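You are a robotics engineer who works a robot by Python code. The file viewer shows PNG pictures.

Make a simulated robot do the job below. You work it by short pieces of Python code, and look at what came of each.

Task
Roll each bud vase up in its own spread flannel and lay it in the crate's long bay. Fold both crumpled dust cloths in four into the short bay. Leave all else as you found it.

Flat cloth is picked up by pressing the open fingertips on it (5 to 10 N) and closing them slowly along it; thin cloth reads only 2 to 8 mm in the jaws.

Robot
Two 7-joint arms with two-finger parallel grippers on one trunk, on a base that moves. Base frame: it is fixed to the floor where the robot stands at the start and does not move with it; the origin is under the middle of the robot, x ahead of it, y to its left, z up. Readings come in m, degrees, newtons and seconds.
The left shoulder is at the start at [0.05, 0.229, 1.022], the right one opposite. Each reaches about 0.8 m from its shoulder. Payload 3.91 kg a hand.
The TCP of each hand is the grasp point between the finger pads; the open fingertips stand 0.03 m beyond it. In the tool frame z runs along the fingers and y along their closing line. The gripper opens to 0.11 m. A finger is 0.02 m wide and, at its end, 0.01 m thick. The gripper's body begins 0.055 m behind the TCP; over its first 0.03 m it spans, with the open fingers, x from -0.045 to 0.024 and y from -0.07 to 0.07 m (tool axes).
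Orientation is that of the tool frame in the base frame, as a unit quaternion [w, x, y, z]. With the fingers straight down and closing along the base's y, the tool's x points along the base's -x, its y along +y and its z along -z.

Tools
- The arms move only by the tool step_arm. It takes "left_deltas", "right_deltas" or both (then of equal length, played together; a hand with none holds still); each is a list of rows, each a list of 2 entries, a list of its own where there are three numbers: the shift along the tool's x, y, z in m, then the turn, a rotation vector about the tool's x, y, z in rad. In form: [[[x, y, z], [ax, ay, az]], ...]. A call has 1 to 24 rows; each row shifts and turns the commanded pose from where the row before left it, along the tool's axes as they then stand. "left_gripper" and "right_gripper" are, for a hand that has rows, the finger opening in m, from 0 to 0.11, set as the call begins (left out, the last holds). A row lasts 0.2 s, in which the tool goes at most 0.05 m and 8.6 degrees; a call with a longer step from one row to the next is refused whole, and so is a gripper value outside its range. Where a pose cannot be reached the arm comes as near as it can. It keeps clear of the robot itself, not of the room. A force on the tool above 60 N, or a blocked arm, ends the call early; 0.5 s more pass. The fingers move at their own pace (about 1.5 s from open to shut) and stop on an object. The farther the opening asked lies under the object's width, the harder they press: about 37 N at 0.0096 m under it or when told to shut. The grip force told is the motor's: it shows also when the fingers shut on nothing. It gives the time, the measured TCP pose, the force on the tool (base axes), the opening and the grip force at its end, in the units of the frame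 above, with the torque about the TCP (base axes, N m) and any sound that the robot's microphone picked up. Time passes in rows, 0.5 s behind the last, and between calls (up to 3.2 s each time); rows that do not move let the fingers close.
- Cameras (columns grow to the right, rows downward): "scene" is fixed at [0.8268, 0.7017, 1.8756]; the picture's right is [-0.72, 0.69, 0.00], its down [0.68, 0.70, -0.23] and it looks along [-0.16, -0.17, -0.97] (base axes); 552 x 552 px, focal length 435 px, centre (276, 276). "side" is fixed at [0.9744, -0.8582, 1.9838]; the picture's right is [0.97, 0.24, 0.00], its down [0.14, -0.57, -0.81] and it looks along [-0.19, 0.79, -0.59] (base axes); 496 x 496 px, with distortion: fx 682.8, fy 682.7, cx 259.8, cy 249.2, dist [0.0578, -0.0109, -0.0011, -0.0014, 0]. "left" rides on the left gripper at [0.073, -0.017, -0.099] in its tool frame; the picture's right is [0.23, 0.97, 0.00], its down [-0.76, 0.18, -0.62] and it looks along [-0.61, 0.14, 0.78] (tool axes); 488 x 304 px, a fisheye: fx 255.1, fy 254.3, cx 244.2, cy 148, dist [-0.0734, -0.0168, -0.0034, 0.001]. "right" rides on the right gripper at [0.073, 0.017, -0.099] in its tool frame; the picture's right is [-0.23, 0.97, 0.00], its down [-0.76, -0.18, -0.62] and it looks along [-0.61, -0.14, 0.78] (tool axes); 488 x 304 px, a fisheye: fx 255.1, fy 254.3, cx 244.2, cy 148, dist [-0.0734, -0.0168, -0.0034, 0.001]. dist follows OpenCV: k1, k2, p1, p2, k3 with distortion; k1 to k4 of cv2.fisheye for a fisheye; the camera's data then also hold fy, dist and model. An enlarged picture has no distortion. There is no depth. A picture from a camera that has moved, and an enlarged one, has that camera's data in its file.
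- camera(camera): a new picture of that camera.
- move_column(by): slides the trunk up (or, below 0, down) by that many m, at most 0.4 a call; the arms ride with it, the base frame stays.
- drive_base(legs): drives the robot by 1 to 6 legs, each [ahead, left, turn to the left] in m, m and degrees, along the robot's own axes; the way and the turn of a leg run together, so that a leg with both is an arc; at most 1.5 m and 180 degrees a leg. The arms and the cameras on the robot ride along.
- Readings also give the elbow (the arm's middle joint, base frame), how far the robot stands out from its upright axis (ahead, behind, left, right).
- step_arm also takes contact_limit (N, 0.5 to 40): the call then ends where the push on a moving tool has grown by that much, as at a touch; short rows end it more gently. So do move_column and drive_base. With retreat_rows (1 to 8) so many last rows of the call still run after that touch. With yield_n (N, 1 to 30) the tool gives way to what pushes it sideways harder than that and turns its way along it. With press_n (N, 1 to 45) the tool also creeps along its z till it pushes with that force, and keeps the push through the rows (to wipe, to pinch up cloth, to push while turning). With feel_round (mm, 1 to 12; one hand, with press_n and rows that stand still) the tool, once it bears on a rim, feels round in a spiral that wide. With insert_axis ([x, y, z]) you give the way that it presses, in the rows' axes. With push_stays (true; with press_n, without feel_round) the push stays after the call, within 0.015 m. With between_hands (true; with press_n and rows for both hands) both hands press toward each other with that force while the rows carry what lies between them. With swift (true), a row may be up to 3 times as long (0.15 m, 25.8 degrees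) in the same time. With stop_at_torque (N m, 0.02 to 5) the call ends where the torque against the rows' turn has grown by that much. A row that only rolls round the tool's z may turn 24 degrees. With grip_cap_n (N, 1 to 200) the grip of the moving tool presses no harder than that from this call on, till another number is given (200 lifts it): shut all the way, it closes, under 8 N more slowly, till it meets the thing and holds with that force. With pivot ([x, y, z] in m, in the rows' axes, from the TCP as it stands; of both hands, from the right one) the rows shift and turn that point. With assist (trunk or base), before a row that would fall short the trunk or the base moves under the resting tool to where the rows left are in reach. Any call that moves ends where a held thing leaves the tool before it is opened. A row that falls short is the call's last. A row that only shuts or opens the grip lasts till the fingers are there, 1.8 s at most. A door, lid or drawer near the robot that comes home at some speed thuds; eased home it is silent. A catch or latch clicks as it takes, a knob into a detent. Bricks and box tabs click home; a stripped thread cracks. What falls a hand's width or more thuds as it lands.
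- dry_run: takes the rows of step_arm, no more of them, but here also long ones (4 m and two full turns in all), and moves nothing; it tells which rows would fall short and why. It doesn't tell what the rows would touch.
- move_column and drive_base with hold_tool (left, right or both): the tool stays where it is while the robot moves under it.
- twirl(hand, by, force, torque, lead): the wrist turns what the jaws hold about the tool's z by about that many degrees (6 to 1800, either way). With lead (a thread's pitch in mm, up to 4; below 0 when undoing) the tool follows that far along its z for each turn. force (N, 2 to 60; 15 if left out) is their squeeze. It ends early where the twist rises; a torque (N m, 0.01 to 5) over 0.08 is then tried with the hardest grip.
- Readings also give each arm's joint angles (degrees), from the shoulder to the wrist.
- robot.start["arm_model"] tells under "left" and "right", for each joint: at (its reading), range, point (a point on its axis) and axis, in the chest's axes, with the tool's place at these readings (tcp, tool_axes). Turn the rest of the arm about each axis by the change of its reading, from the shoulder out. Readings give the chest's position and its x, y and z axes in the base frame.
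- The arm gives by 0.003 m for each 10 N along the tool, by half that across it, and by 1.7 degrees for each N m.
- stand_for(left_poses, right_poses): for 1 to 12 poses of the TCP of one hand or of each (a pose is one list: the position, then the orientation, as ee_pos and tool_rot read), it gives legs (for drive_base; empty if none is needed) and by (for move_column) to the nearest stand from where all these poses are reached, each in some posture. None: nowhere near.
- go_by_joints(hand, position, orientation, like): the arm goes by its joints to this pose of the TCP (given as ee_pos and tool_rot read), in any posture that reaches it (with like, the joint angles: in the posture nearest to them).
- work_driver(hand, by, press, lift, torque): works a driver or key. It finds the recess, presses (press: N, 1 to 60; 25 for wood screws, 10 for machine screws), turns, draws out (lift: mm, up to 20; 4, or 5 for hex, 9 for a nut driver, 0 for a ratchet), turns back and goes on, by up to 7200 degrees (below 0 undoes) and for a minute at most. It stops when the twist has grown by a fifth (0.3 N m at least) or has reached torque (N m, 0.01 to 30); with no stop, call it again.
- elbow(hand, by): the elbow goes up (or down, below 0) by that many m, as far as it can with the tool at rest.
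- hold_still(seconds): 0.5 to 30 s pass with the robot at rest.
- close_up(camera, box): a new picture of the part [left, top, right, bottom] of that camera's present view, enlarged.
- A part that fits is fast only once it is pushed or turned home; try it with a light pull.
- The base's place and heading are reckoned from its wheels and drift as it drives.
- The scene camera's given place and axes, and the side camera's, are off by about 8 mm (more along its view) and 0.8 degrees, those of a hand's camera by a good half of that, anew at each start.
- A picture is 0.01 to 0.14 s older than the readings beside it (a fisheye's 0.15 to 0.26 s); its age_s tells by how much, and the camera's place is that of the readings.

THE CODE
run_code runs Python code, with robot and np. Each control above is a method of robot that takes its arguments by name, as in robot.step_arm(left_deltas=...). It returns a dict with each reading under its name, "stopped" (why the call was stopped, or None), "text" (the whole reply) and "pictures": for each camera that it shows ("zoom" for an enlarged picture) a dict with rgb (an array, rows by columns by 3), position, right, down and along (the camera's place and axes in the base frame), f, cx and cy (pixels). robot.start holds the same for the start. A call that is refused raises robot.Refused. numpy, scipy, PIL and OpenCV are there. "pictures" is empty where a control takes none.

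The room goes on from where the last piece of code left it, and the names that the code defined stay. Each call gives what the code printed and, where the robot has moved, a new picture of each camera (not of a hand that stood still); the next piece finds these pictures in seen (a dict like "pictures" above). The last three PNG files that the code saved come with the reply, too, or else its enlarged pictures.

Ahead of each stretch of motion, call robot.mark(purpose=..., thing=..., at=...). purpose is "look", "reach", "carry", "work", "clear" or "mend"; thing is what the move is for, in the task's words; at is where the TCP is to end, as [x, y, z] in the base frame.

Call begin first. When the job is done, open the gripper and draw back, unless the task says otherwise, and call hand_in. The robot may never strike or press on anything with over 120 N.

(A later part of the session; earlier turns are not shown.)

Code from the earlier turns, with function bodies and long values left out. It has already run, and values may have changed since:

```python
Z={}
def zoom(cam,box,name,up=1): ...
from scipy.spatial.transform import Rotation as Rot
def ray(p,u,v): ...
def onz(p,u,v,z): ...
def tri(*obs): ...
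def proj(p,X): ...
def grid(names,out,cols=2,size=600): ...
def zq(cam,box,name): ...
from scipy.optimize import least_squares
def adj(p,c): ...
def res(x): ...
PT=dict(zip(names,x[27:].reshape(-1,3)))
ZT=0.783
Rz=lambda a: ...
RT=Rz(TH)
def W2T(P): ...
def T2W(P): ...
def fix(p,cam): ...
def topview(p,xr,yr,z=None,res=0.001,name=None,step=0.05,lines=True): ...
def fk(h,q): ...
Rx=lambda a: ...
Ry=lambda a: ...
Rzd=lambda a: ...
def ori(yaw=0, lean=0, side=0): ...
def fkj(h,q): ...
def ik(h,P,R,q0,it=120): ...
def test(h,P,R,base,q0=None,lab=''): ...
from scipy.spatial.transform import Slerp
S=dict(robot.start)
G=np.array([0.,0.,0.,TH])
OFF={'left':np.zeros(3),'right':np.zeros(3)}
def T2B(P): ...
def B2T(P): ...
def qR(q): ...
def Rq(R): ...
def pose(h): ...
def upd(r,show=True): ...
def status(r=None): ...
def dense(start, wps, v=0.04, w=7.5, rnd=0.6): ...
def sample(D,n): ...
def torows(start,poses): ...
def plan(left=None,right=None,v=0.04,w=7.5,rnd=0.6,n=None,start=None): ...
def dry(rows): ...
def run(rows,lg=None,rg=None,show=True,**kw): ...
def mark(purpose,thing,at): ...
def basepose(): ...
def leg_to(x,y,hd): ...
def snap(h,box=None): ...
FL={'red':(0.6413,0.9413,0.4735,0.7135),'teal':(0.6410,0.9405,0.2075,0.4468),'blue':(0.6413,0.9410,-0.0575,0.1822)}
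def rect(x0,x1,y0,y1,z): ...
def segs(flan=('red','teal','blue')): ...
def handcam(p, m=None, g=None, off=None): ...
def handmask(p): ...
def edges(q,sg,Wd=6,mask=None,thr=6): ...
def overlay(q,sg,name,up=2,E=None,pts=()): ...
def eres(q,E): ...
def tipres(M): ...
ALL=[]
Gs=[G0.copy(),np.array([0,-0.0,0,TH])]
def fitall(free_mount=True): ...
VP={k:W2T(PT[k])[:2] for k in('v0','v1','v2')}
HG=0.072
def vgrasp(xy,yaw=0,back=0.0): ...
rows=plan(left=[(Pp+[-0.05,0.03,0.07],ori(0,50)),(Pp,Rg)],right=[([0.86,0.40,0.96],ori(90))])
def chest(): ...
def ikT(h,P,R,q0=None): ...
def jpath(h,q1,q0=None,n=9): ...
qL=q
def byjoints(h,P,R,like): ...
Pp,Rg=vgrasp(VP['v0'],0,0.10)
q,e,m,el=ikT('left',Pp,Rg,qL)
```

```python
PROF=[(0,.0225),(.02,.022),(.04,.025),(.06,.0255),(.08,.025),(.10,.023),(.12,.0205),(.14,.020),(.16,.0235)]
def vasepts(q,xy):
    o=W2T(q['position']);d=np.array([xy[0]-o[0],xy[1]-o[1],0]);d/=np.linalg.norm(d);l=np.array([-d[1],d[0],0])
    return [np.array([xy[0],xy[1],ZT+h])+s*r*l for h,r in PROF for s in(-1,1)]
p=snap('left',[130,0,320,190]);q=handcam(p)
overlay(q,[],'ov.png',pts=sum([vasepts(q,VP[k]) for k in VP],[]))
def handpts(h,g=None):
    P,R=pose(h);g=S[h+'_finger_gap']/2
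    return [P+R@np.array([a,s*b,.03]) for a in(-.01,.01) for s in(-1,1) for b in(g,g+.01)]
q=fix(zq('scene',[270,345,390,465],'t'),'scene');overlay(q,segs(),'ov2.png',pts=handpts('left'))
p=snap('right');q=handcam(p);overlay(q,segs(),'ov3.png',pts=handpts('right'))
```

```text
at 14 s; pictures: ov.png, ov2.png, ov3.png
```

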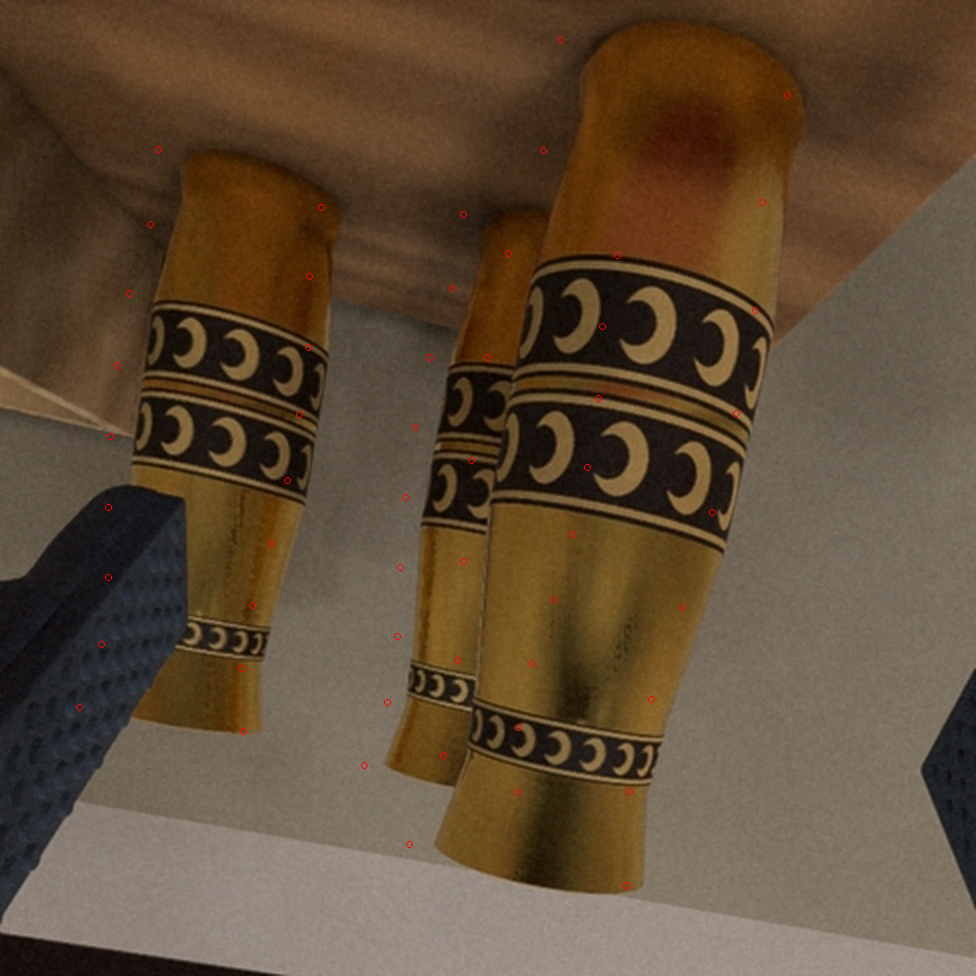

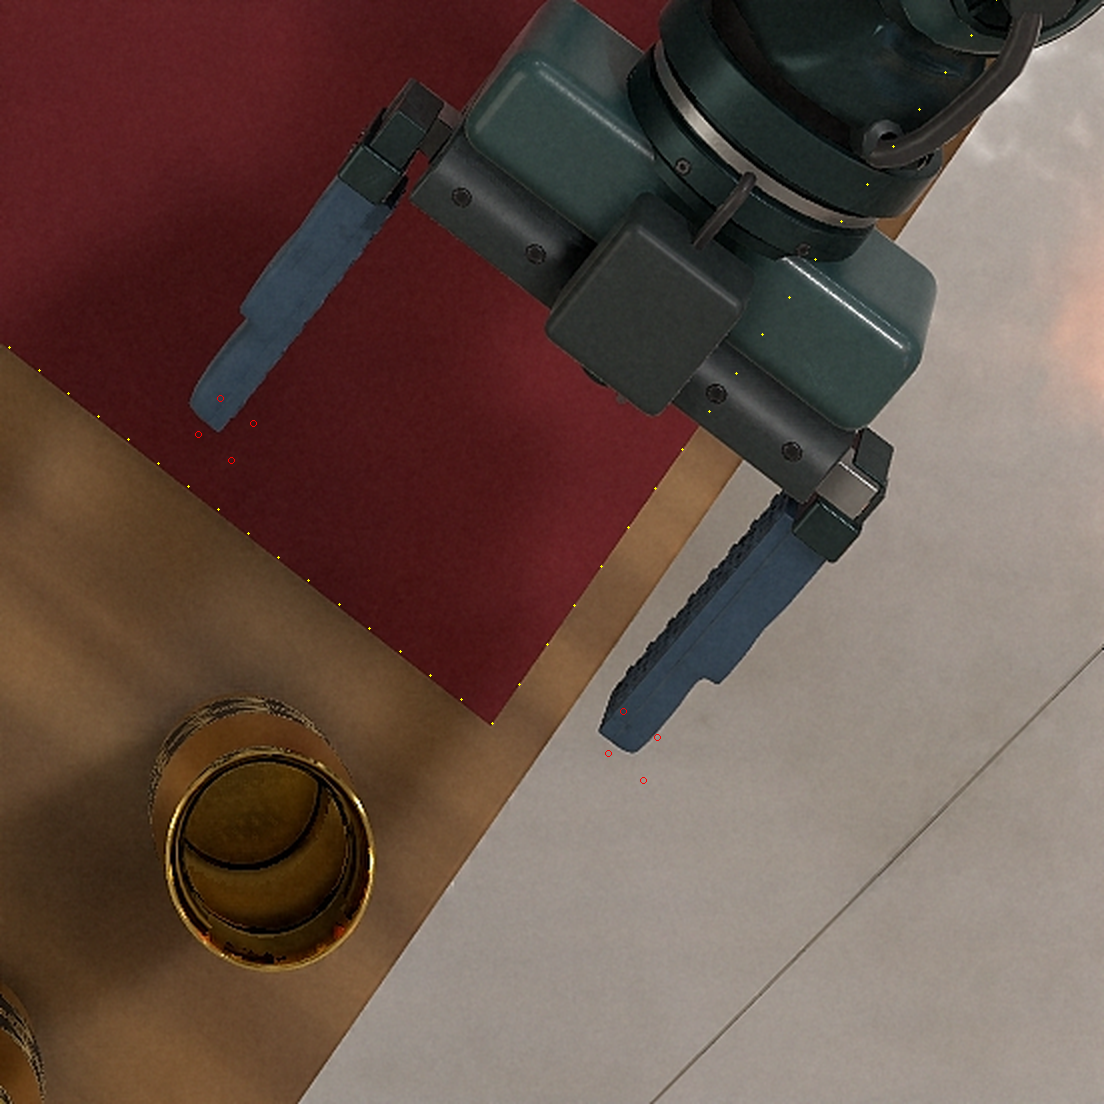

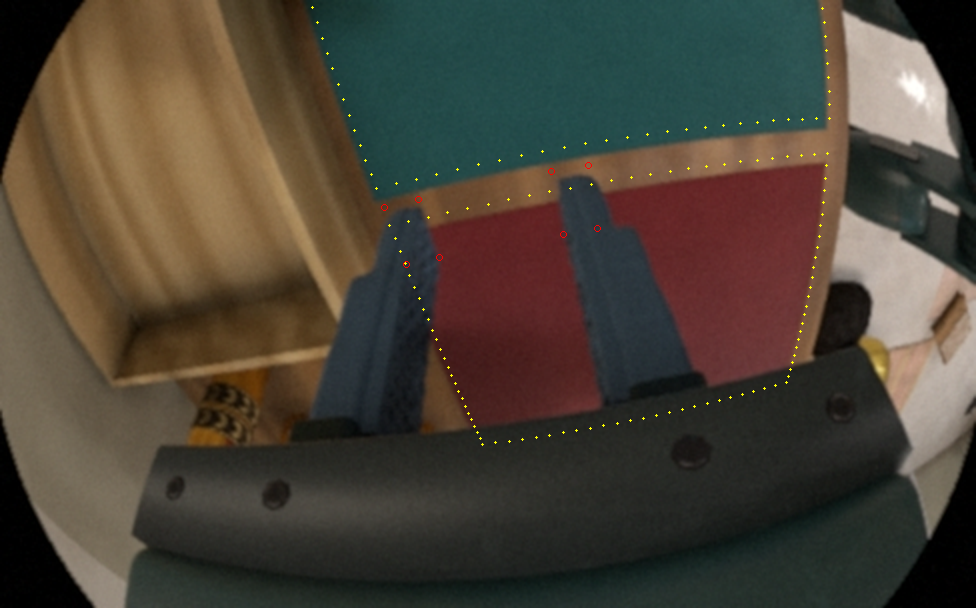

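```python
CAL2=[snap('right'),snap('right',[130,0,430,220])]
for Wd in(7,4):
    ALL[:]=ALL[:8]+[(p,1,edges(handcam(p,g=Gs[1]),segs(),Wd,handmask(p))) for p in CAL2]
    D=fitall()
G[:]=Gs[1];print(D)
OFF['left']=np.array([-0.002,-0.004,0])
Pg,Rg=vgrasp(VP['v0'])
run(plan(left=[(Pg,Rg)],v=0.025),lg=0.08,contact_limit=None) if False else run(plan(left=[(Pg,Rg)],v=0.025),lg=0.08)
Z0=[[0,0,0],[0,0,0]]
r=upd(robot.step_arm(left_deltas=[Z0]*2,left_gripper=0.0,grip_cap_n=22))
```

```text
cost 31.02112699905253 {'left': array([ 0.0006,  0.0019,  0.0044,  0.0054,  0.0024, -0.0018]), 'right': array([-0.0046, -0.0028,  0.0069,  0.004 , -0.0052, -0.0004])} [array([ 0.0004,  0.0017, -0.0027,  0.155 ]), array([ 0.0133,  0.0069, -0.0027,  0.1688])]
cost 28.67206831232376 {'left': array([ 0.0006,  0.0019,  0.0044,  0.0054,  0.0025, -0.0016]), 'right': array([-0.0046, -0.0029,  0.007 ,  0.0036, -0.0051, -0.0004])} [array([ 0.0003,  0.0018, -0.0027,  0.1549]), array([ 0.0131,  0.0068, -0.0027,  0.1686])]
{('left', 2.0): array([-0.0006,  0.0008, -0.0001,  0.0009,  0.0006,  0.0006]), ('left', 6.9): array([-0.0009,  0.0029,  0.001 , -0.0006, -0.0005,  0.0006]), ('right', 2.0): array([ 0.0005, -0.0012,  0.0005, -0.0008, -0.0011, -0.001 ]), ('right', 6.9): array([ 0.0015, -0.0001,  0.0003, -0.0004, -0.0018,  0.0002]), ('right', 13.7): array([-0.0007, -0.0028, -0.001 , -0.0025,  0.0005,  0.001 ])}
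t=15.3 stopped=None
  l [0.9835 0.6705 0.8601] z [ 0.87 -0.01 -0.5 ] x [-0.5  -0.   -0.87] gap 0.0800 grip 0 F [-1.2 -0.4  1.2] q [ 37  32 -50  95   4 -52  53]
  r [0.8587 0.3978 0.9598] z [-0. -0. -1.] x [-0.01 -1.    0.  ] gap 0.0362 grip 0 F [1.6 1.1 0. ] q [ 86  29 -85  97  87 -94 -18]
  > left joints allow a turn about the tool's z of: [300.0, -130.0]
t=18.5 stopped=None
  l [0.984  0.6701 0.8597] z [ 0.86 -0.   -0.5 ] x [-0.5   0.   -0.86] gap 0.0000 grip 0 F [-0.7 -0.7  0.4] q [ 37  32 -50  94   4 -52  53]
  r [0.8588 0.3977 0.9597] z [-0. -0. -1.] x [-0.01 -1.    0.  ] gap 0.0362 grip 0 F [ 1.3  1.2 -0.1] q [ 86  29 -85  97  87 -94 -18]
  > left joints allow a turn about the tool's z of: [300.0, -130.0]
at 19 s; pictures: scene, left, side, 047_zoom.png
```

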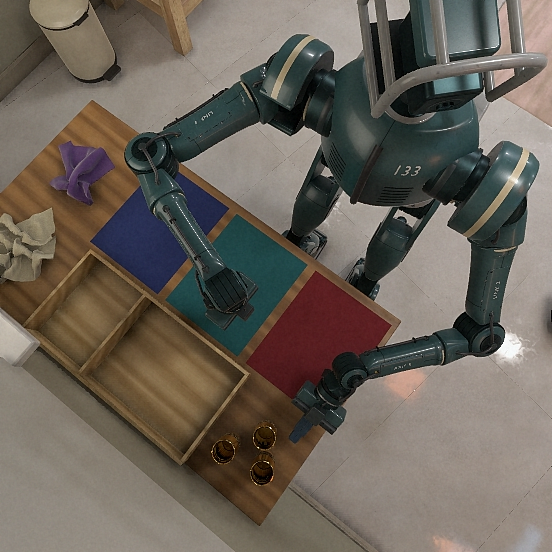

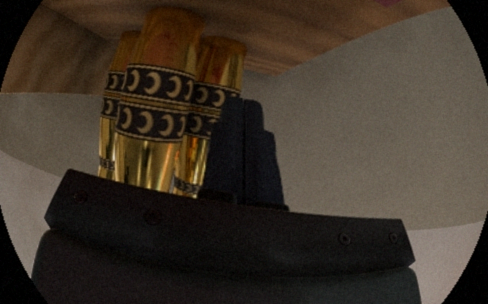

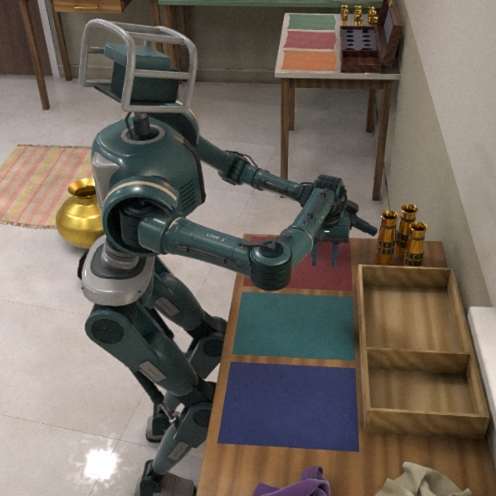

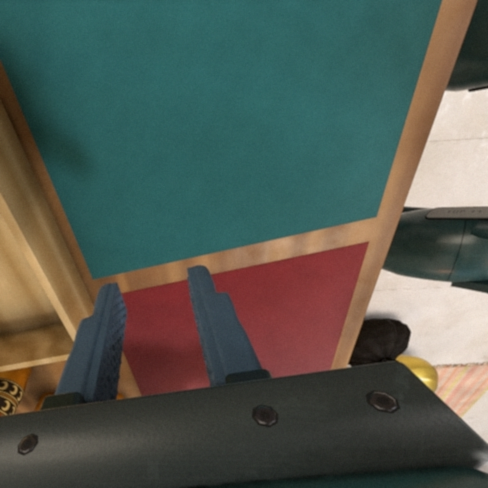

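```python
print(r['text'])
a=zoom('scene',[200,385,320,505],'vs',up=1.5);b=zoom('side',[350,185,440,275],'vside',up=1.5)
p=snap('left',[80,0,280,200]);overlay(handcam(p),[],'ov.png')
```

```text
clock: 18.5
left_ee_pos: [0.872, 0.8367, 0.857]
left_tool_rot: [0.497, -0.072, 0.864, 0.041]
left_ft_force: [-0.6, -0.8, 0.4]
left_mean force: [-0.68, -0.82, 0.47]
left_torque: [0.03, 0.02, 0.08]
left_finger_gap: 0.0
left_finger_force: 0.0
left_joint angles: [36.8, 32.3, -50.3, 94.5, 3.7, -52.4, 52.9]
left_elbow: [0.443, 0.9462, 0.935]
right_ee_pos: [0.793, 0.5429, 0.957]
right_tool_rot: [0.001, 0.762, -0.647, 0.0]
right_ft_force: [1.1, 1.4, -0.1]
right_mean force: [1.27, 1.3, -0.2]
right_torque: [-0.17, 0.14, 0.01]
right_finger_gap: 0.0362
right_finger_force: 0.1
right_joint angles: [86.3, 29.1, -84.6, 96.6, 87.3, -94.0, -18.1]
right_elbow: [0.7281, 0.25, 1.1271]
left joints allow a turn about the tool's z of: [300.0, -130.0]
trunk travel left (down, up): [-0.363, 0.14]
robot x, y, heading: [0.318, 0.5241, 14.0]
stands out: [0.64, 0.3, 0.45, 0.42]
chest position: [0.3198, 0.5219, 1.1435]
chest axes: [[0.9702, 0.2423, 0.0], [-0.2423, 0.9702, 0.0], [0.0, 0.0, 1.0]]
at 19 s; pictures: vs.png, vside.png, ov.png
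```

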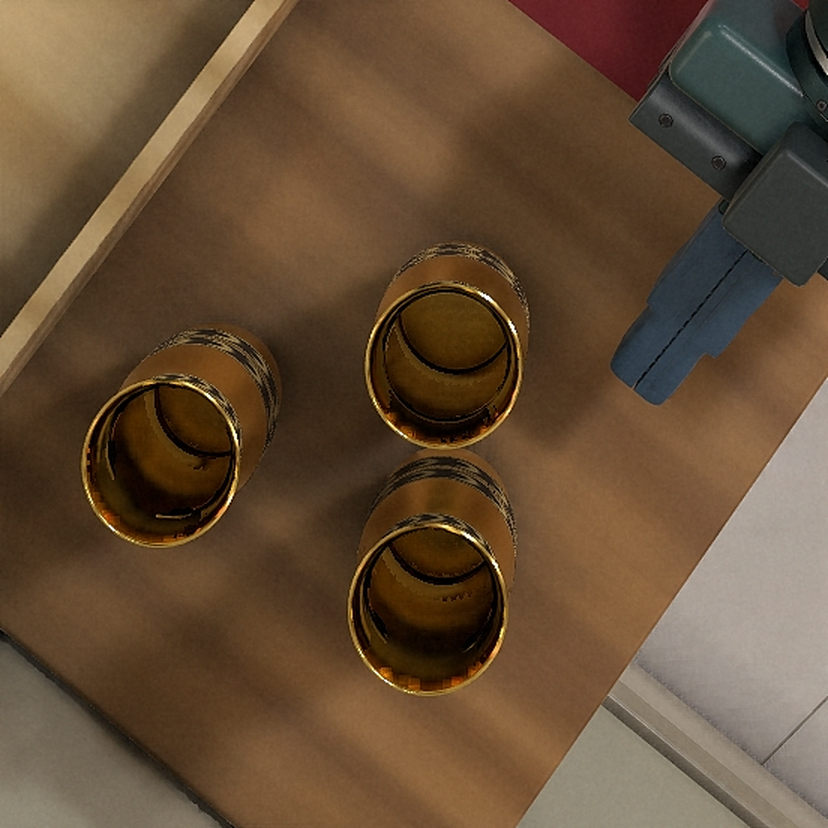

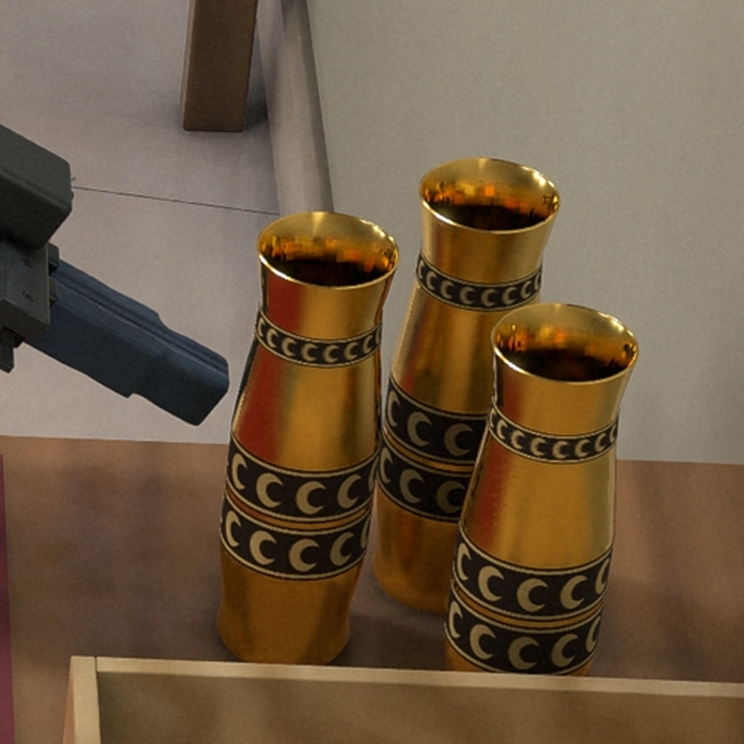

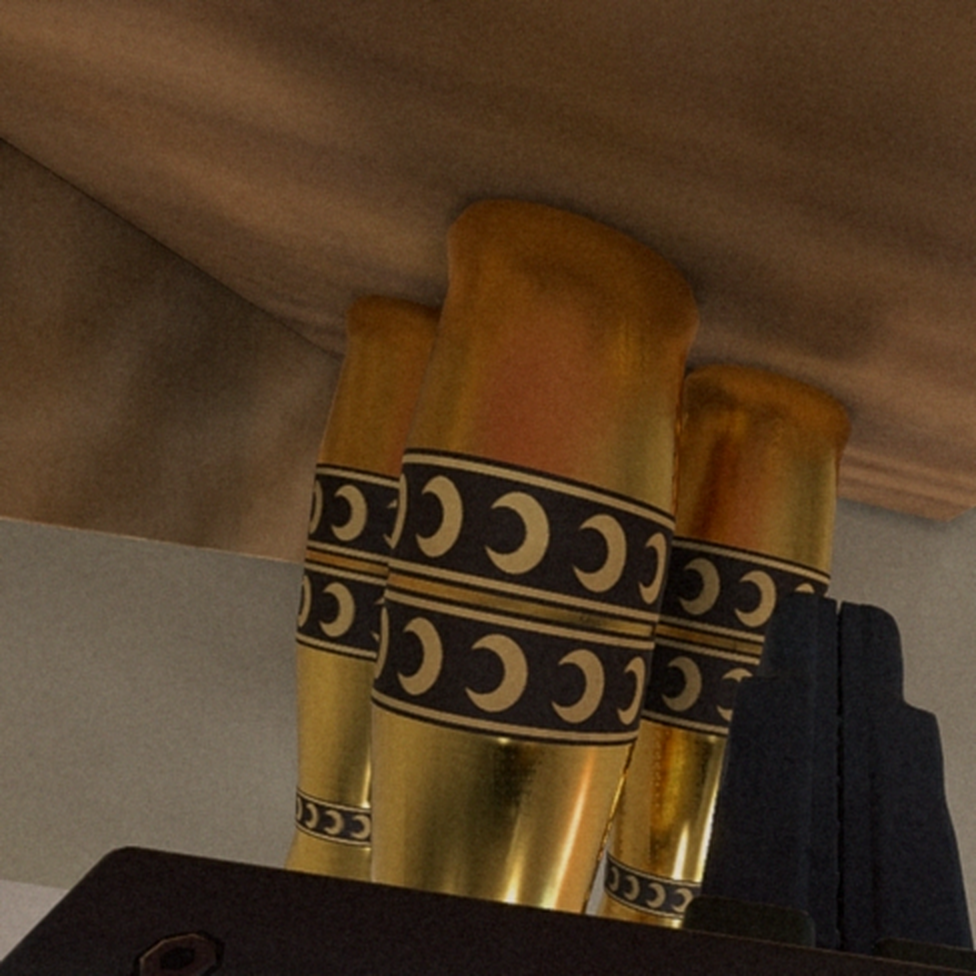

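```python
qa=fix(Z['vs'],'scene');qb=fix(Z['vside'],'side')
for k,a,b in[('v0',(444,365),(328,250)),('v1',(428,606),(489,195)),('v2',(161,462),(565,343))]:
    P1=W2T(onz(qa,a[0]/1.5,a[1]/1.5,0.9435));P2=W2T(tri((qa,a[0]/1.5,a[1]/1.5),(qb,b[0]/1.5,b[1]/1.5))[0]);print(k,P1,P2,VP[k]);VP[k]=P1[:2]
p=snap('left',[80,0,280,200]);q=handcam(p)
overlay(q,[],'ov.png',pts=sum([vasepts(q,VP[k]) for k in VP],[]))
print(pose('left'))
```

```text
v0 [1.0351 0.611  0.9435] [1.0353 0.611  0.9423] [0.9924 0.6688]
v1 [1.0911 0.6479 0.9435] [1.0914 0.648  0.9425] [1.0916 0.6476]
v2 [1.1075 0.5604 0.9435] [1.1078 0.5604 0.9424] [1.1076 0.5602]
(array([0.984 , 0.6701, 0.8597]), array([[-0.5028,  0.0027,  0.8644],
       [ 0.0007,  1.    , -0.0027],
       [-0.8644, -0.0007, -0.5028]]))
at 19 s; pictures: ov.png
```

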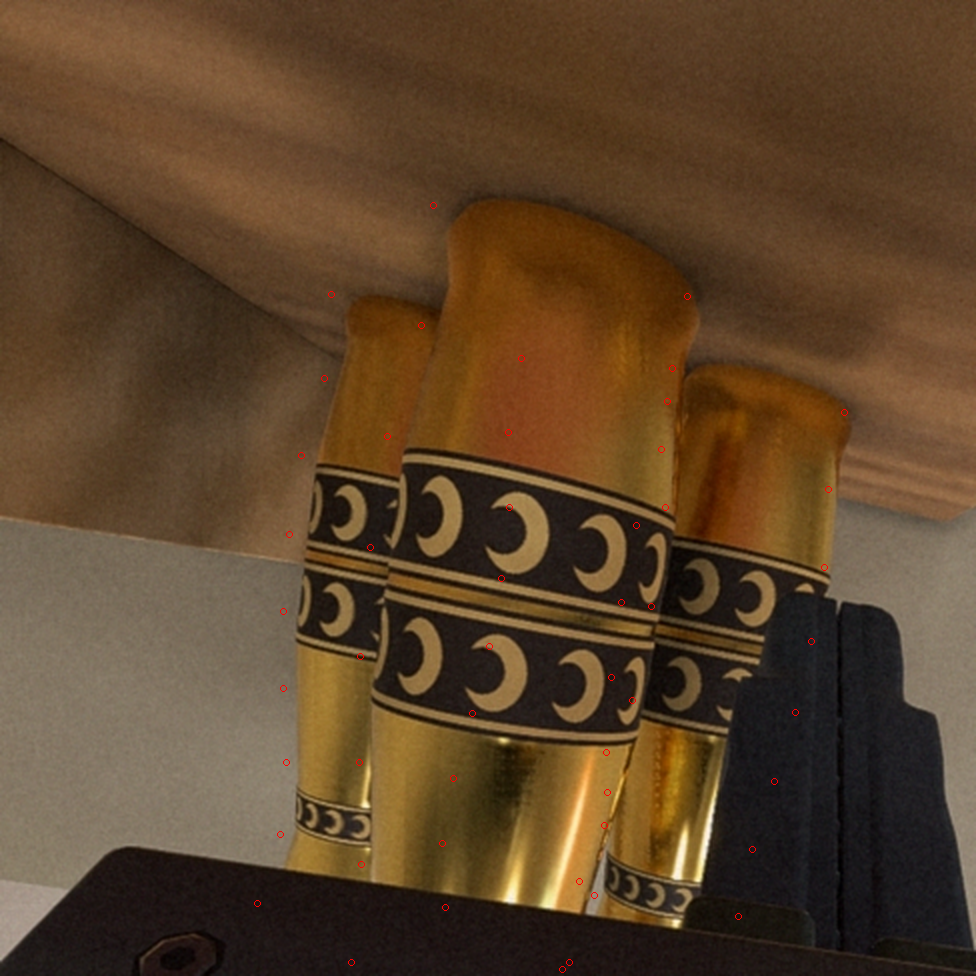

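```python
OFF['left']=np.array([-0.002,-0.0055,0])
Pg,Rg=vgrasp(VP['v0'],10);Pp,_=vgrasp(VP['v0'],10,0.08)
P0,R0_=pose('left')
rows=plan(left=[(P0-0.04*R0_[:,2],None),(Pp,Rg),(Pg,Rg,0.02)],v=0.025,rnd=0.5)
dry(rows)
mark('mend','bud vase',Pg)
run(rows,lg=0.074)
zoom('scene',[200,385,320,505],'vs')
```

```text
rows 11
every row is in reach
t=21.0 stopped=None
  l [1.0262 0.61   0.8596] z [ 0.85  0.16 -0.5 ] x [-0.49 -0.08 -0.87] gap 0.0739 grip 0 F [-0.3 -0.6  0.4] q [ 43  16 -53  79  -9 -62  62]
  r [0.8588 0.3977 0.9596] z [-0. -0. -1.] x [-0.01 -1.    0.  ] gap 0.0362 grip 0 F [ 1.3  1.  -0.2] q [ 86  29 -85  97  87 -94 -18]
  > left joints allow a turn about the tool's z of: [300.0, -120.0]
at 21 s; pictures: scene, left, side, vs.png
```

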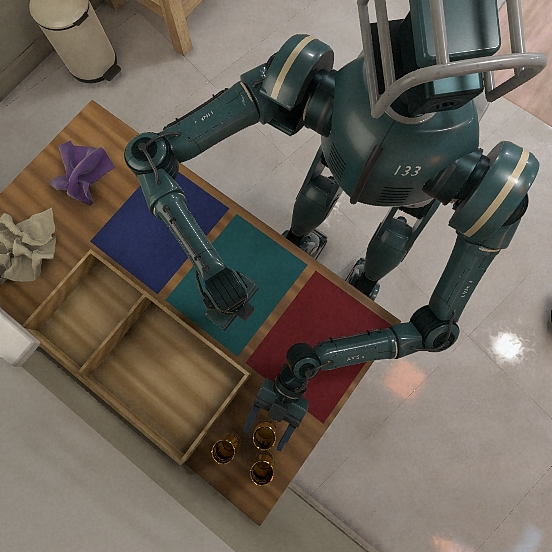

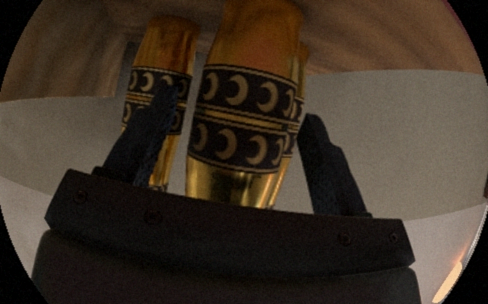

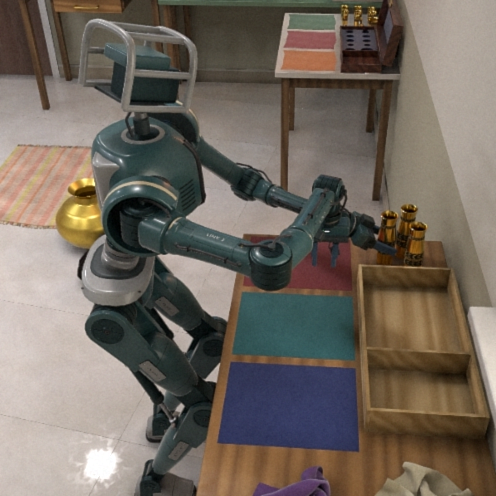

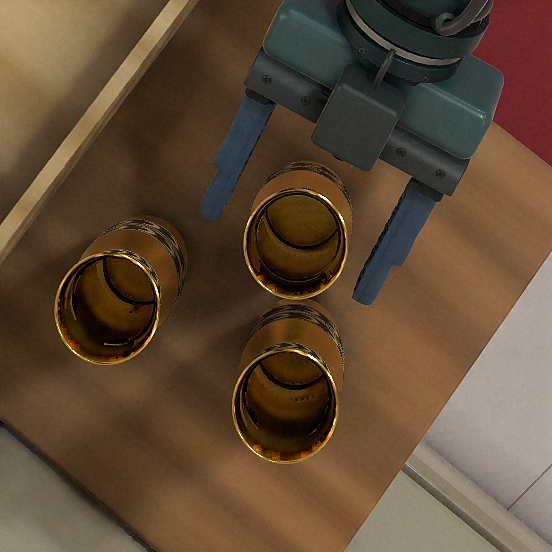

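```python
mark('reach','bud vase',Pg)
r=upd(robot.step_arm(left_deltas=[Z0],left_gripper=0.0,grip_cap_n=22))
X0V=0.806
def laypose(f,dz=0.0,x0=None):
    yc=(FL[f][2]+FL[f][3])/2;R=ori(90,0,30);C=np.array([x0 or X0V,yc-0.08+HG,ZT+0.0265+dz]);return C-0.010*R[:,2],R
P0,R0_=pose('left');Pl,Rl=laypose('red',0.012)
Rm=Slerp([0,1],Rot.from_matrix([R0_,Rl]))
rows=plan(left=[(P0+[-0.015,0,0.025],R0_,0.025),(P0+[-0.10,0,0.06],Rm(0.12).as_matrix()),(Pl+[0.01,0,0.06],Rm(0.9).as_matrix()),(Pl,Rl,0.03)],w=8)
dry(rows)
```

```text
t=22.6 stopped=None
  l [1.026  0.6098 0.8599] z [ 0.85  0.16 -0.5 ] x [-0.49 -0.08 -0.87] gap 0.0480 grip 22 F [-0.5 -1.   0.2] q [ 43  16 -53  79  -9 -62  62]
  r [0.8588 0.3977 0.9597] z [-0. -0. -1.] x [-0.01 -1.    0.  ] gap 0.0362 grip 0 F [ 1.2  1.  -0.1] q [ 86  29 -85  97  87 -94 -18]
  > left joints allow a turn about the tool's z of: [300.0, -120.0]
rows 19
every row is in reach
at 23 s; pictures: scene, left, side
```

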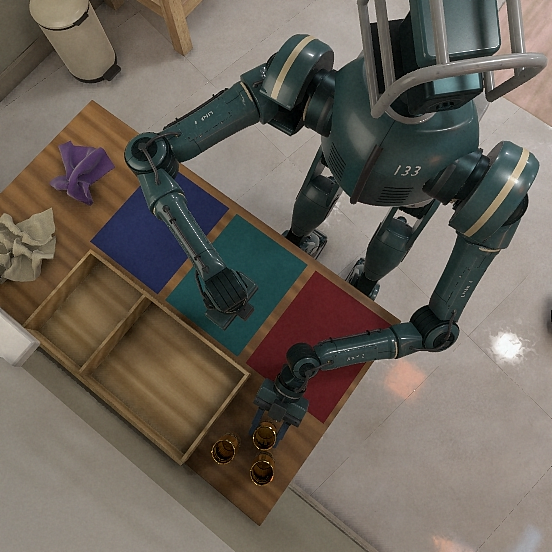

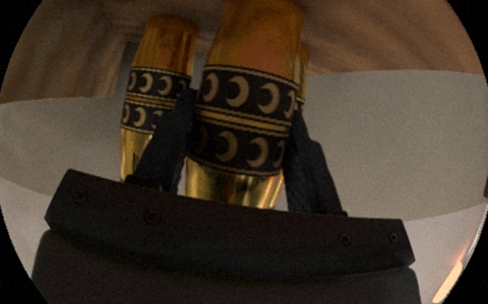

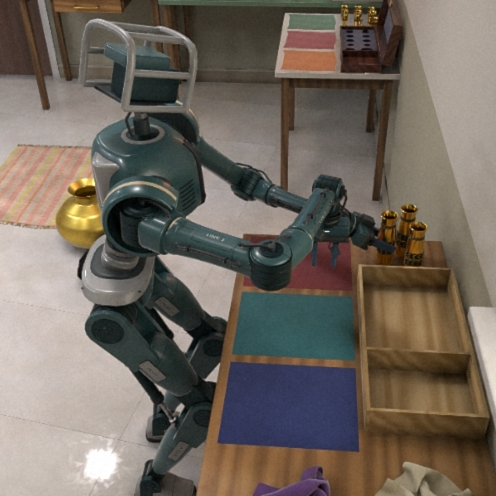

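```python
mark('carry','bud vase',laypose('red')[0])
run(rows)
zoom('scene',[240,260,410,430],'a',up=1.5)
p=snap('right');overlay(handcam(p),segs(),'ov3.png')
p=snap('left');overlay(handcam(p),segs(),'ov2.png')
```

```text
t=26.8 stopped=None
  l [0.8058 0.5902 0.8296] z [ 0.01 -0.5  -0.87] x [ 0.   -0.87  0.5 ] gap 0.0480 grip 22 F [ 1.6  1.9 -3.7] q [  23   19  -22  102   56 -101  122]
  r [0.8589 0.3977 0.9595] z [-0. -0. -1.] x [-0.01 -1.    0.  ] gap 0.0362 grip 0 F [ 1.5  1.  -0.2] q [ 86  29 -85  97  87 -94 -18]
  > left joints allow a turn about the tool's z of: [300.0, -60.0]
at 27 s; pictures: scene, left, side, a.png, ov3.png, ov2.png
```

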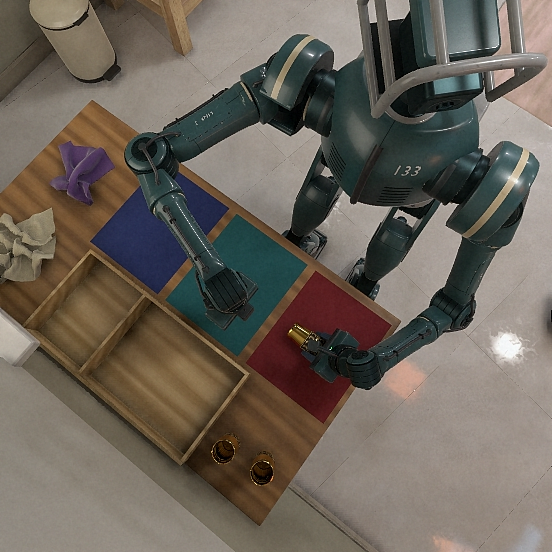

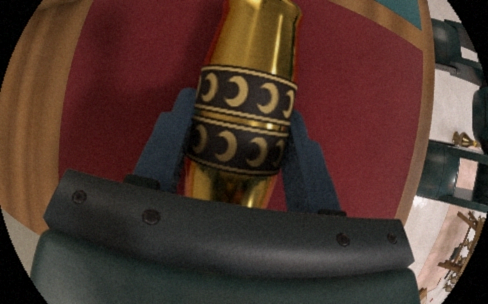

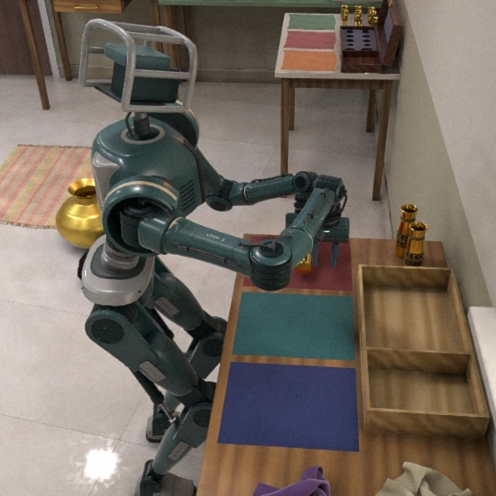

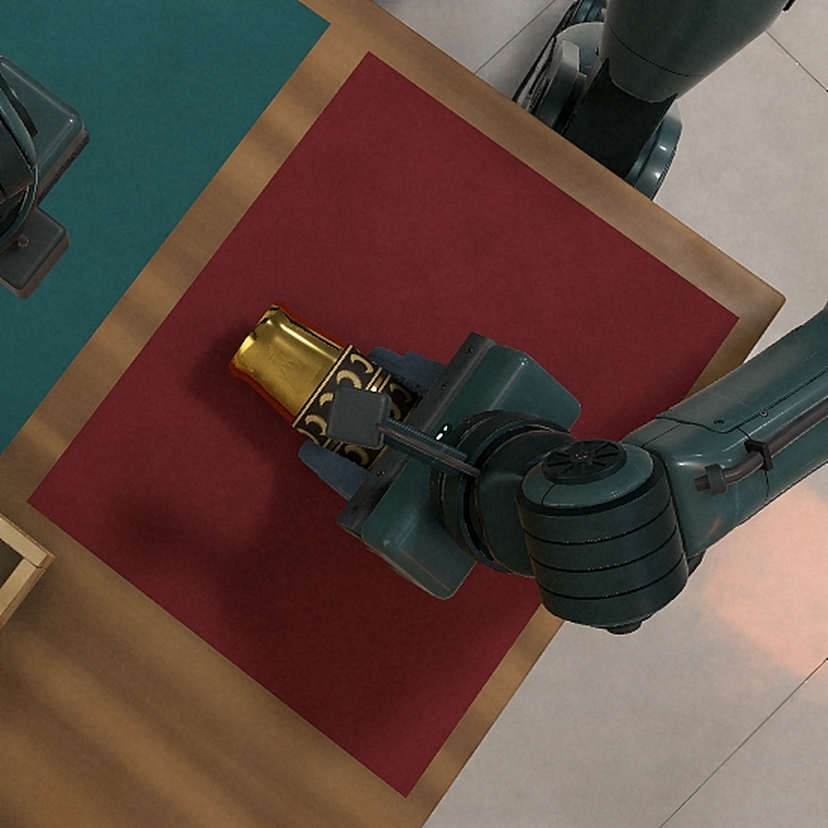

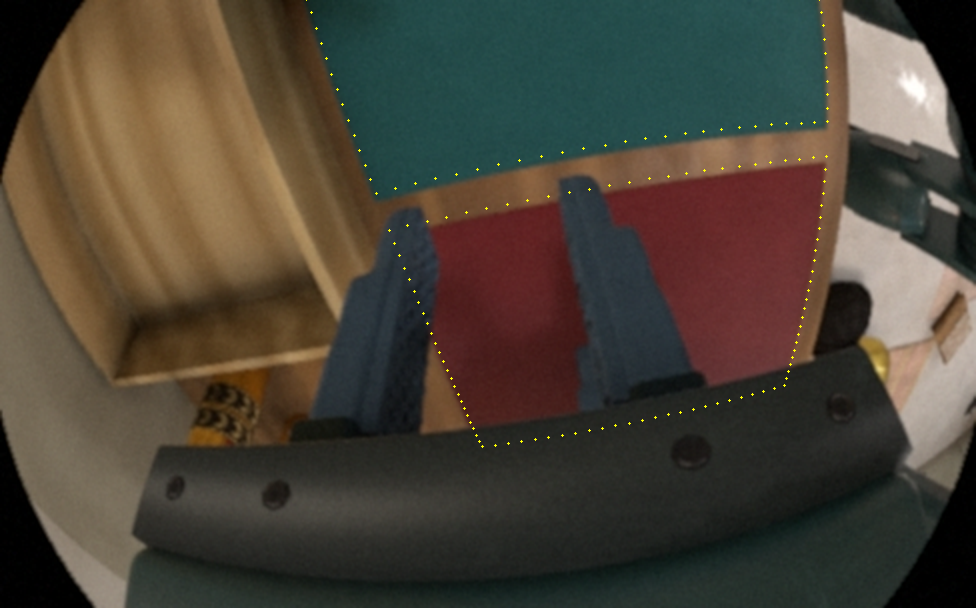

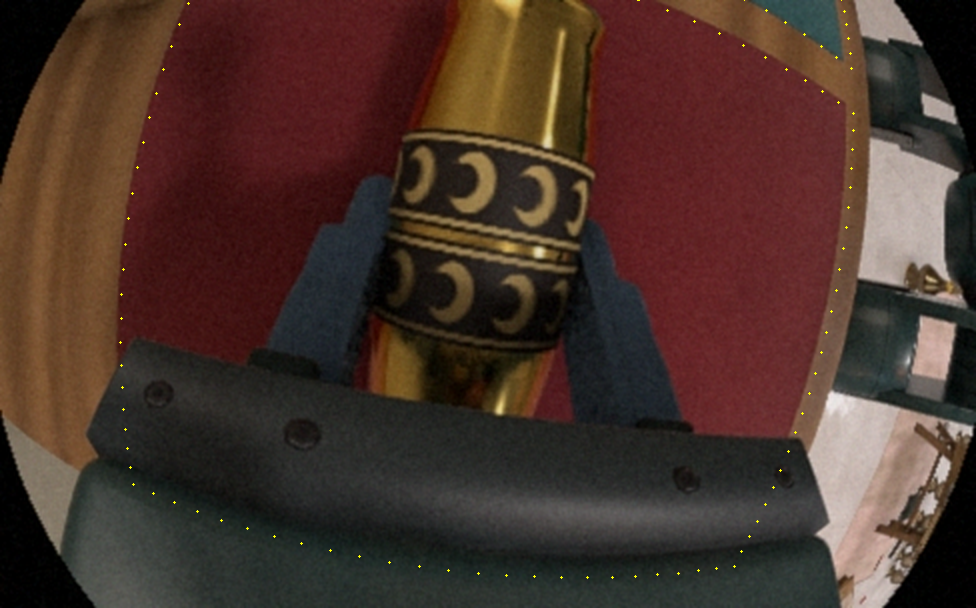

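```python
def status(r=None):
    r=r or S
    print('t=%.1f stopped=%s'%(S['clock'],r.get('stopped')))
    for h in('left','right'):
        P,R=pose(h);F=Rz(G[3]).T@np.array(S[h+'_ft_force'])
        print(' ',h[0],P,'z',np.round(R[:,2],2),'x',np.round(R[:,0],2),'gap %.4f grip %.0f'%(S[h+'_finger_gap'],S[h+'_finger_force']),'F',np.round(F,1),'q',np.round(S[h+'_joint angles']).astype(int),'elb',np.round(B2T(S[h+'_elbow']),2))
    for l in r.get('text','').split('\n'):
        if not any(l.startswith(k) for k in('clock','left_','right_','trunk','robot x','stands','chest','left joints','right joints')) and l.strip(): print('  >',l)
TABLE=[(np.array([.618,-.348,ZT-.001]),np.array([.618,.7265,ZT-.001])),(np.array([.618,.7265,ZT-.001]),np.array([1.212,.7265,ZT-.001]))]
def fitoff(h,sg,boxes=(None,),Wd=6,name=None,sz=0.002):
    Ps=[snap(h,b) for b in boxes];d=np.zeros(6)
    for w in(Wd,4):
        Es=[edges(adj(handcam(p),np.r_[RT@d[:3],d[3:]]),sg,w,handmask(p)) for p in Ps]
        f=lambda d:np.concatenate([np.arcsinh(eres(adj(handcam(p),np.r_[RT@d[:3],d[3:]]),E)/0.6) for p,E in zip(Ps,Es)]+[d[:3]/[.006,.006,sz],d[3:]/.002])
        d=least_squares(f,d,x_scale=.003).x
    if name:overlay(adj(handcam(Ps[0]),np.r_[RT@d[:3],d[3:]]),sg,name,E=Es[0])
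    print(h,'edges',[len(E) for E in Es],'shift',d);return d[:3]
status()
d=fitoff('left',segs(),name='ov.png');fitoff('right',segs())
OFF['left']=OFF['left']+d*[1,1,0]
Pl,Rl=laypose('red',-0.006)
run(plan(left=[(Pl,Rl)],v=0.004,rnd=0),contact_limit=3)
```

```text
t=26.8 stopped=None
  l [0.8058 0.5902 0.8296] z [ 0.01 -0.5  -0.87] x [ 0.   -0.87  0.5 ] gap 0.0480 grip 22 F [ 1.6  1.9 -3.7] q [  23   19  -22  102   56 -101  122] elb [0.55 0.79 0.88]
  r [0.8589 0.3977 0.9595] z [-0. -0. -1.] x [-0.01 -1.    0.  ] gap 0.0362 grip 0 F [ 1.5  1.  -0.2] q [ 86  29 -85  97  87 -94 -18] elb [0.75 0.12 1.13]
left edges [34] shift [-0.0034  0.0037  0.0017 -0.0013  0.0002 -0.0003]
right edges [55] shift [-0.0018 -0.0043 -0.001  -0.0001 -0.0003 -0.0002]
t=28.3 stopped=stopped in row 5 (left hand): the force on the tool changed by as much as was asked; the commanded pose now lies on the row's line, as far along as the tool got
  l [0.8048 0.5911 0.819 ] z [-0.   -0.5  -0.86] x [-0.   -0.86  0.5 ] gap 0.0480 grip 22 F [ 0.1 -0.  -2.1] q [  23   18  -23  100   55 -100  121] elb [0.55 0.79 0.88]
  r [0.8587 0.3977 0.9596] z [-0. -0. -1.] x [-0.01 -1.    0.  ] gap 0.0362 grip 0 F [ 1.4  1.1 -0.1] q [ 86  29 -85  97  87 -94 -18] elb [0.75 0.12 1.13]
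  > stopped in row 5 (left hand): the force on the tool changed by as much as was asked; the commanded pose now lies on the row's line, as far along as the tool got
at 28 s; pictures: scene, left, side, ov.png
```

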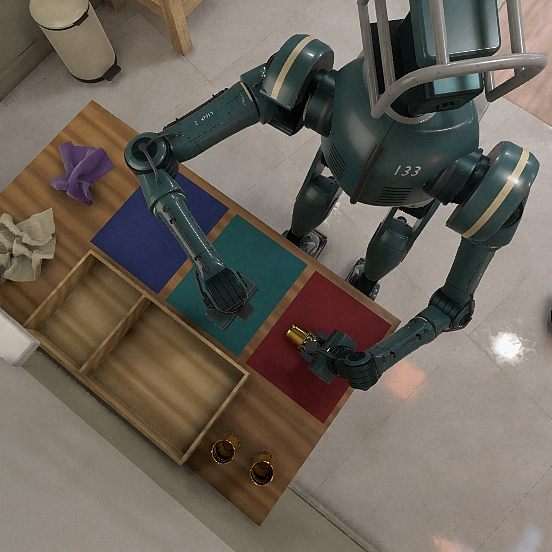

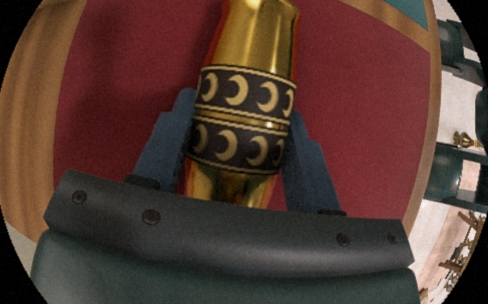

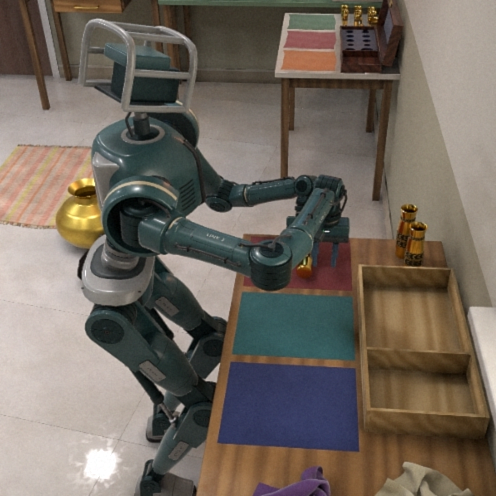

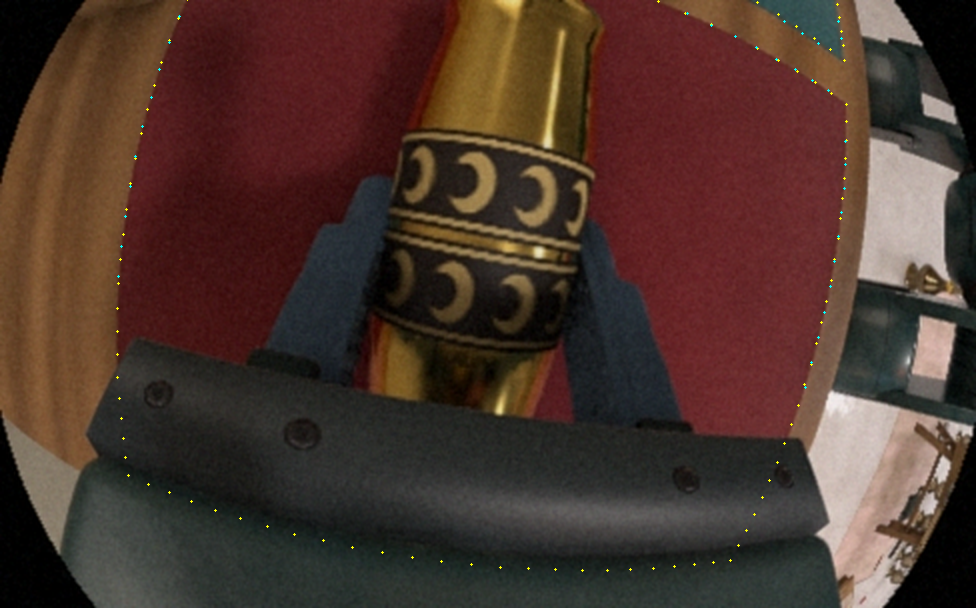

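```python
mark('clear','bud vase',[0.905,0.675,0.84])
r=upd(robot.step_arm(left_deltas=[Z0],left_gripper=0.066))
zoom('scene',[240,260,410,430],'a',up=1.5)
```

```text
t=29.1 stopped=None
  l [0.8048 0.591  0.819 ] z [-0.   -0.5  -0.86] x [-0.   -0.86  0.5 ] gap 0.0659 grip 0 F [ 0.2 -0.  -0.1] q [  23   18  -23  100   55 -100  121] elb [0.55 0.79 0.88]
  r [0.8588 0.3977 0.9597] z [-0. -0. -1.] x [-0.01 -1.    0.  ] gap 0.0362 grip 0 F [ 1.6  1.1 -0.4] q [ 86  29 -85  97  87 -94 -18] elb [0.75 0.12 1.13]
at 29 s; pictures: scene, left, side, a.png
```

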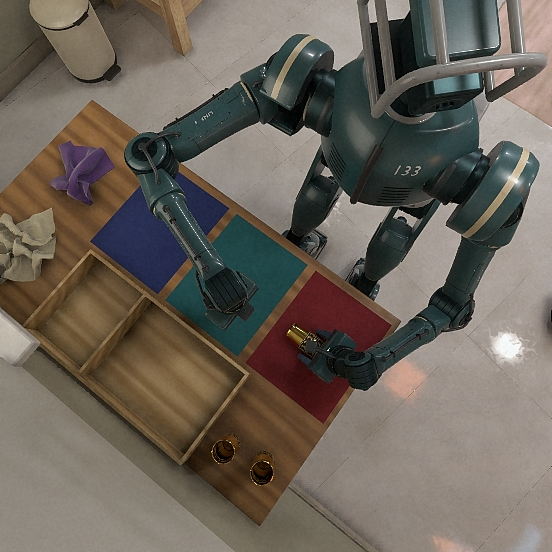

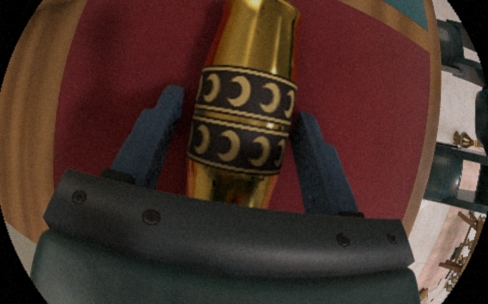

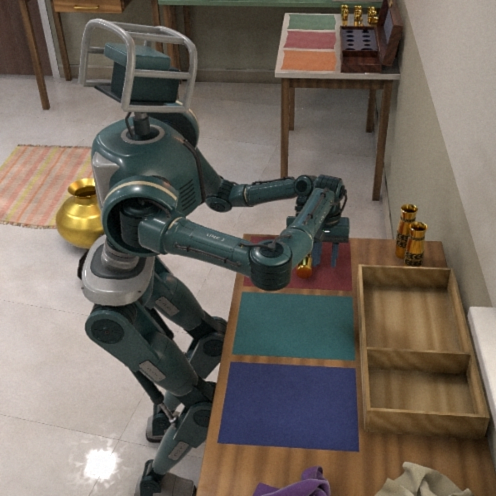

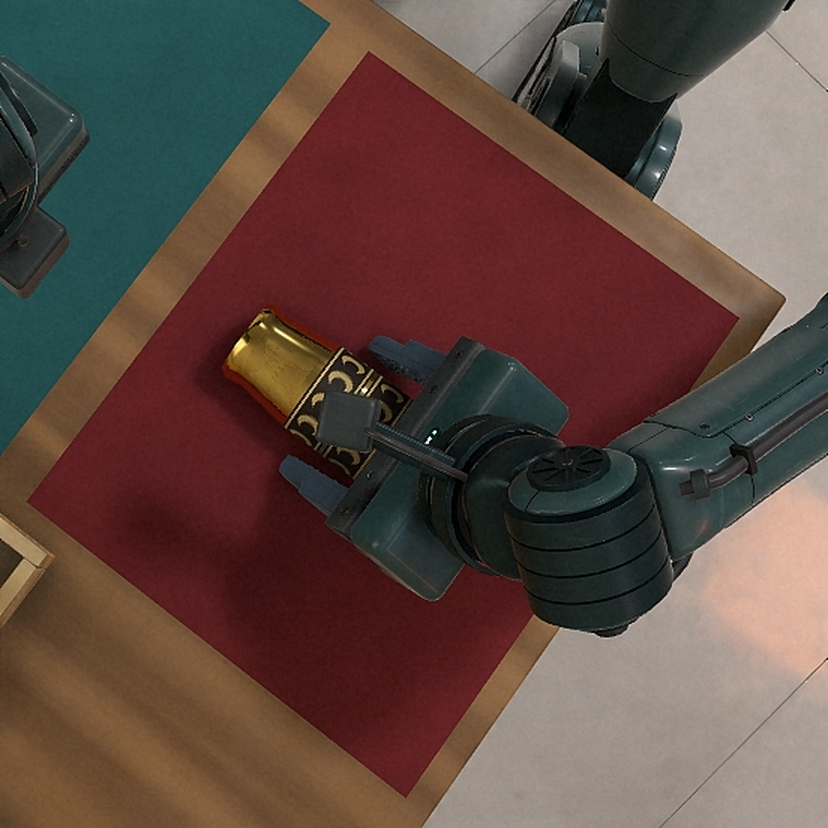

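```python
OFF['right']=np.array([-0.002,-0.004,0])
XP=0.912;ZTIP=ZT+0.03
def pinchpos(f,dz):
    yc=(FL[f][2]+FL[f][3])/2;return np.array([XP,yc+0.08,ZTIP+dz]),np.array([XP,yc-0.08,ZTIP+dz])
PL,PR=pinchpos('red',0.012)
P0,R0_=pose('left')
rows=plan(left=[(P0+[0,0.02,0.062],ori(90,0,22)),(PL+[-0.02,0,0.055],ori(90,0,3)),(PL,ori(90),0.025)],right=[(PR+[-0.01,-0.01,0.055],None),(PR,ori(90),0.025)],v=0.035)
dry(rows)
```

```text
rows 10
every row is in reach
at 29 s; pictures: scene, side
```

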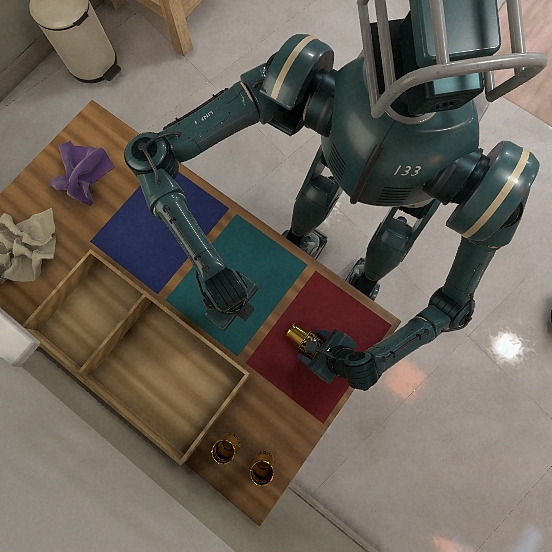

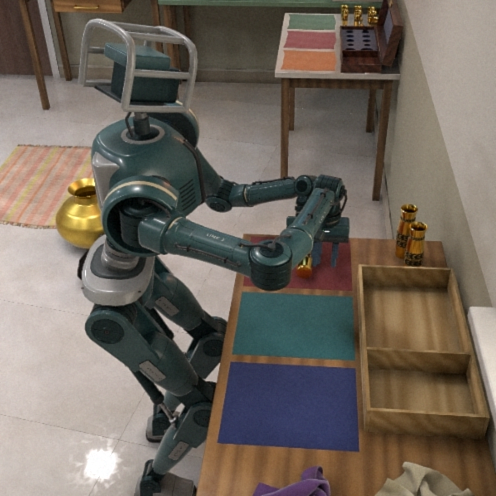

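```python
def part(rows,a,b): return {h:x[a:b] for h,x in rows.items()}
mark('reach','red flannel',PL)
run(part(rows,0,3),show=False)
run(part(rows,3,None),lg=0.036)
fitoff('left',segs(),name='ov.png');fitoff('right',segs(),name='ov2.png')
zoom('scene',[220,270,400,450],'a',up=1.5)
```

```text
t=31.9 stopped=None
  l [0.9123 0.6736 0.8248] z [-0.  0. -1.] x [-0. -1. -0.] gap 0.0358 grip 0 F [ 0.3 -0.6  0.1] q [ 54  24 -53  73  53 -98 122] elb [0.65 0.82 0.99]
  r [0.9118 0.5141 0.8248] z [ 0.  0. -1.] x [-0. -1. -0.] gap 0.0362 grip 0 F [ 1.3  1.3 -0.2] q [ 75   1 -91  57  78 -81 -29] elb [0.75 0.27 1.07]
left edges [24] shift [ 0.001   0.0046 -0.0076 -0.0005  0.0001 -0.0029]
right edges [15] shift [ 0.002  -0.0011  0.      0.     -0.0003  0.0013]
at 32 s; pictures: scene, right, left, side, ov.png, ov2.png, a.png
```

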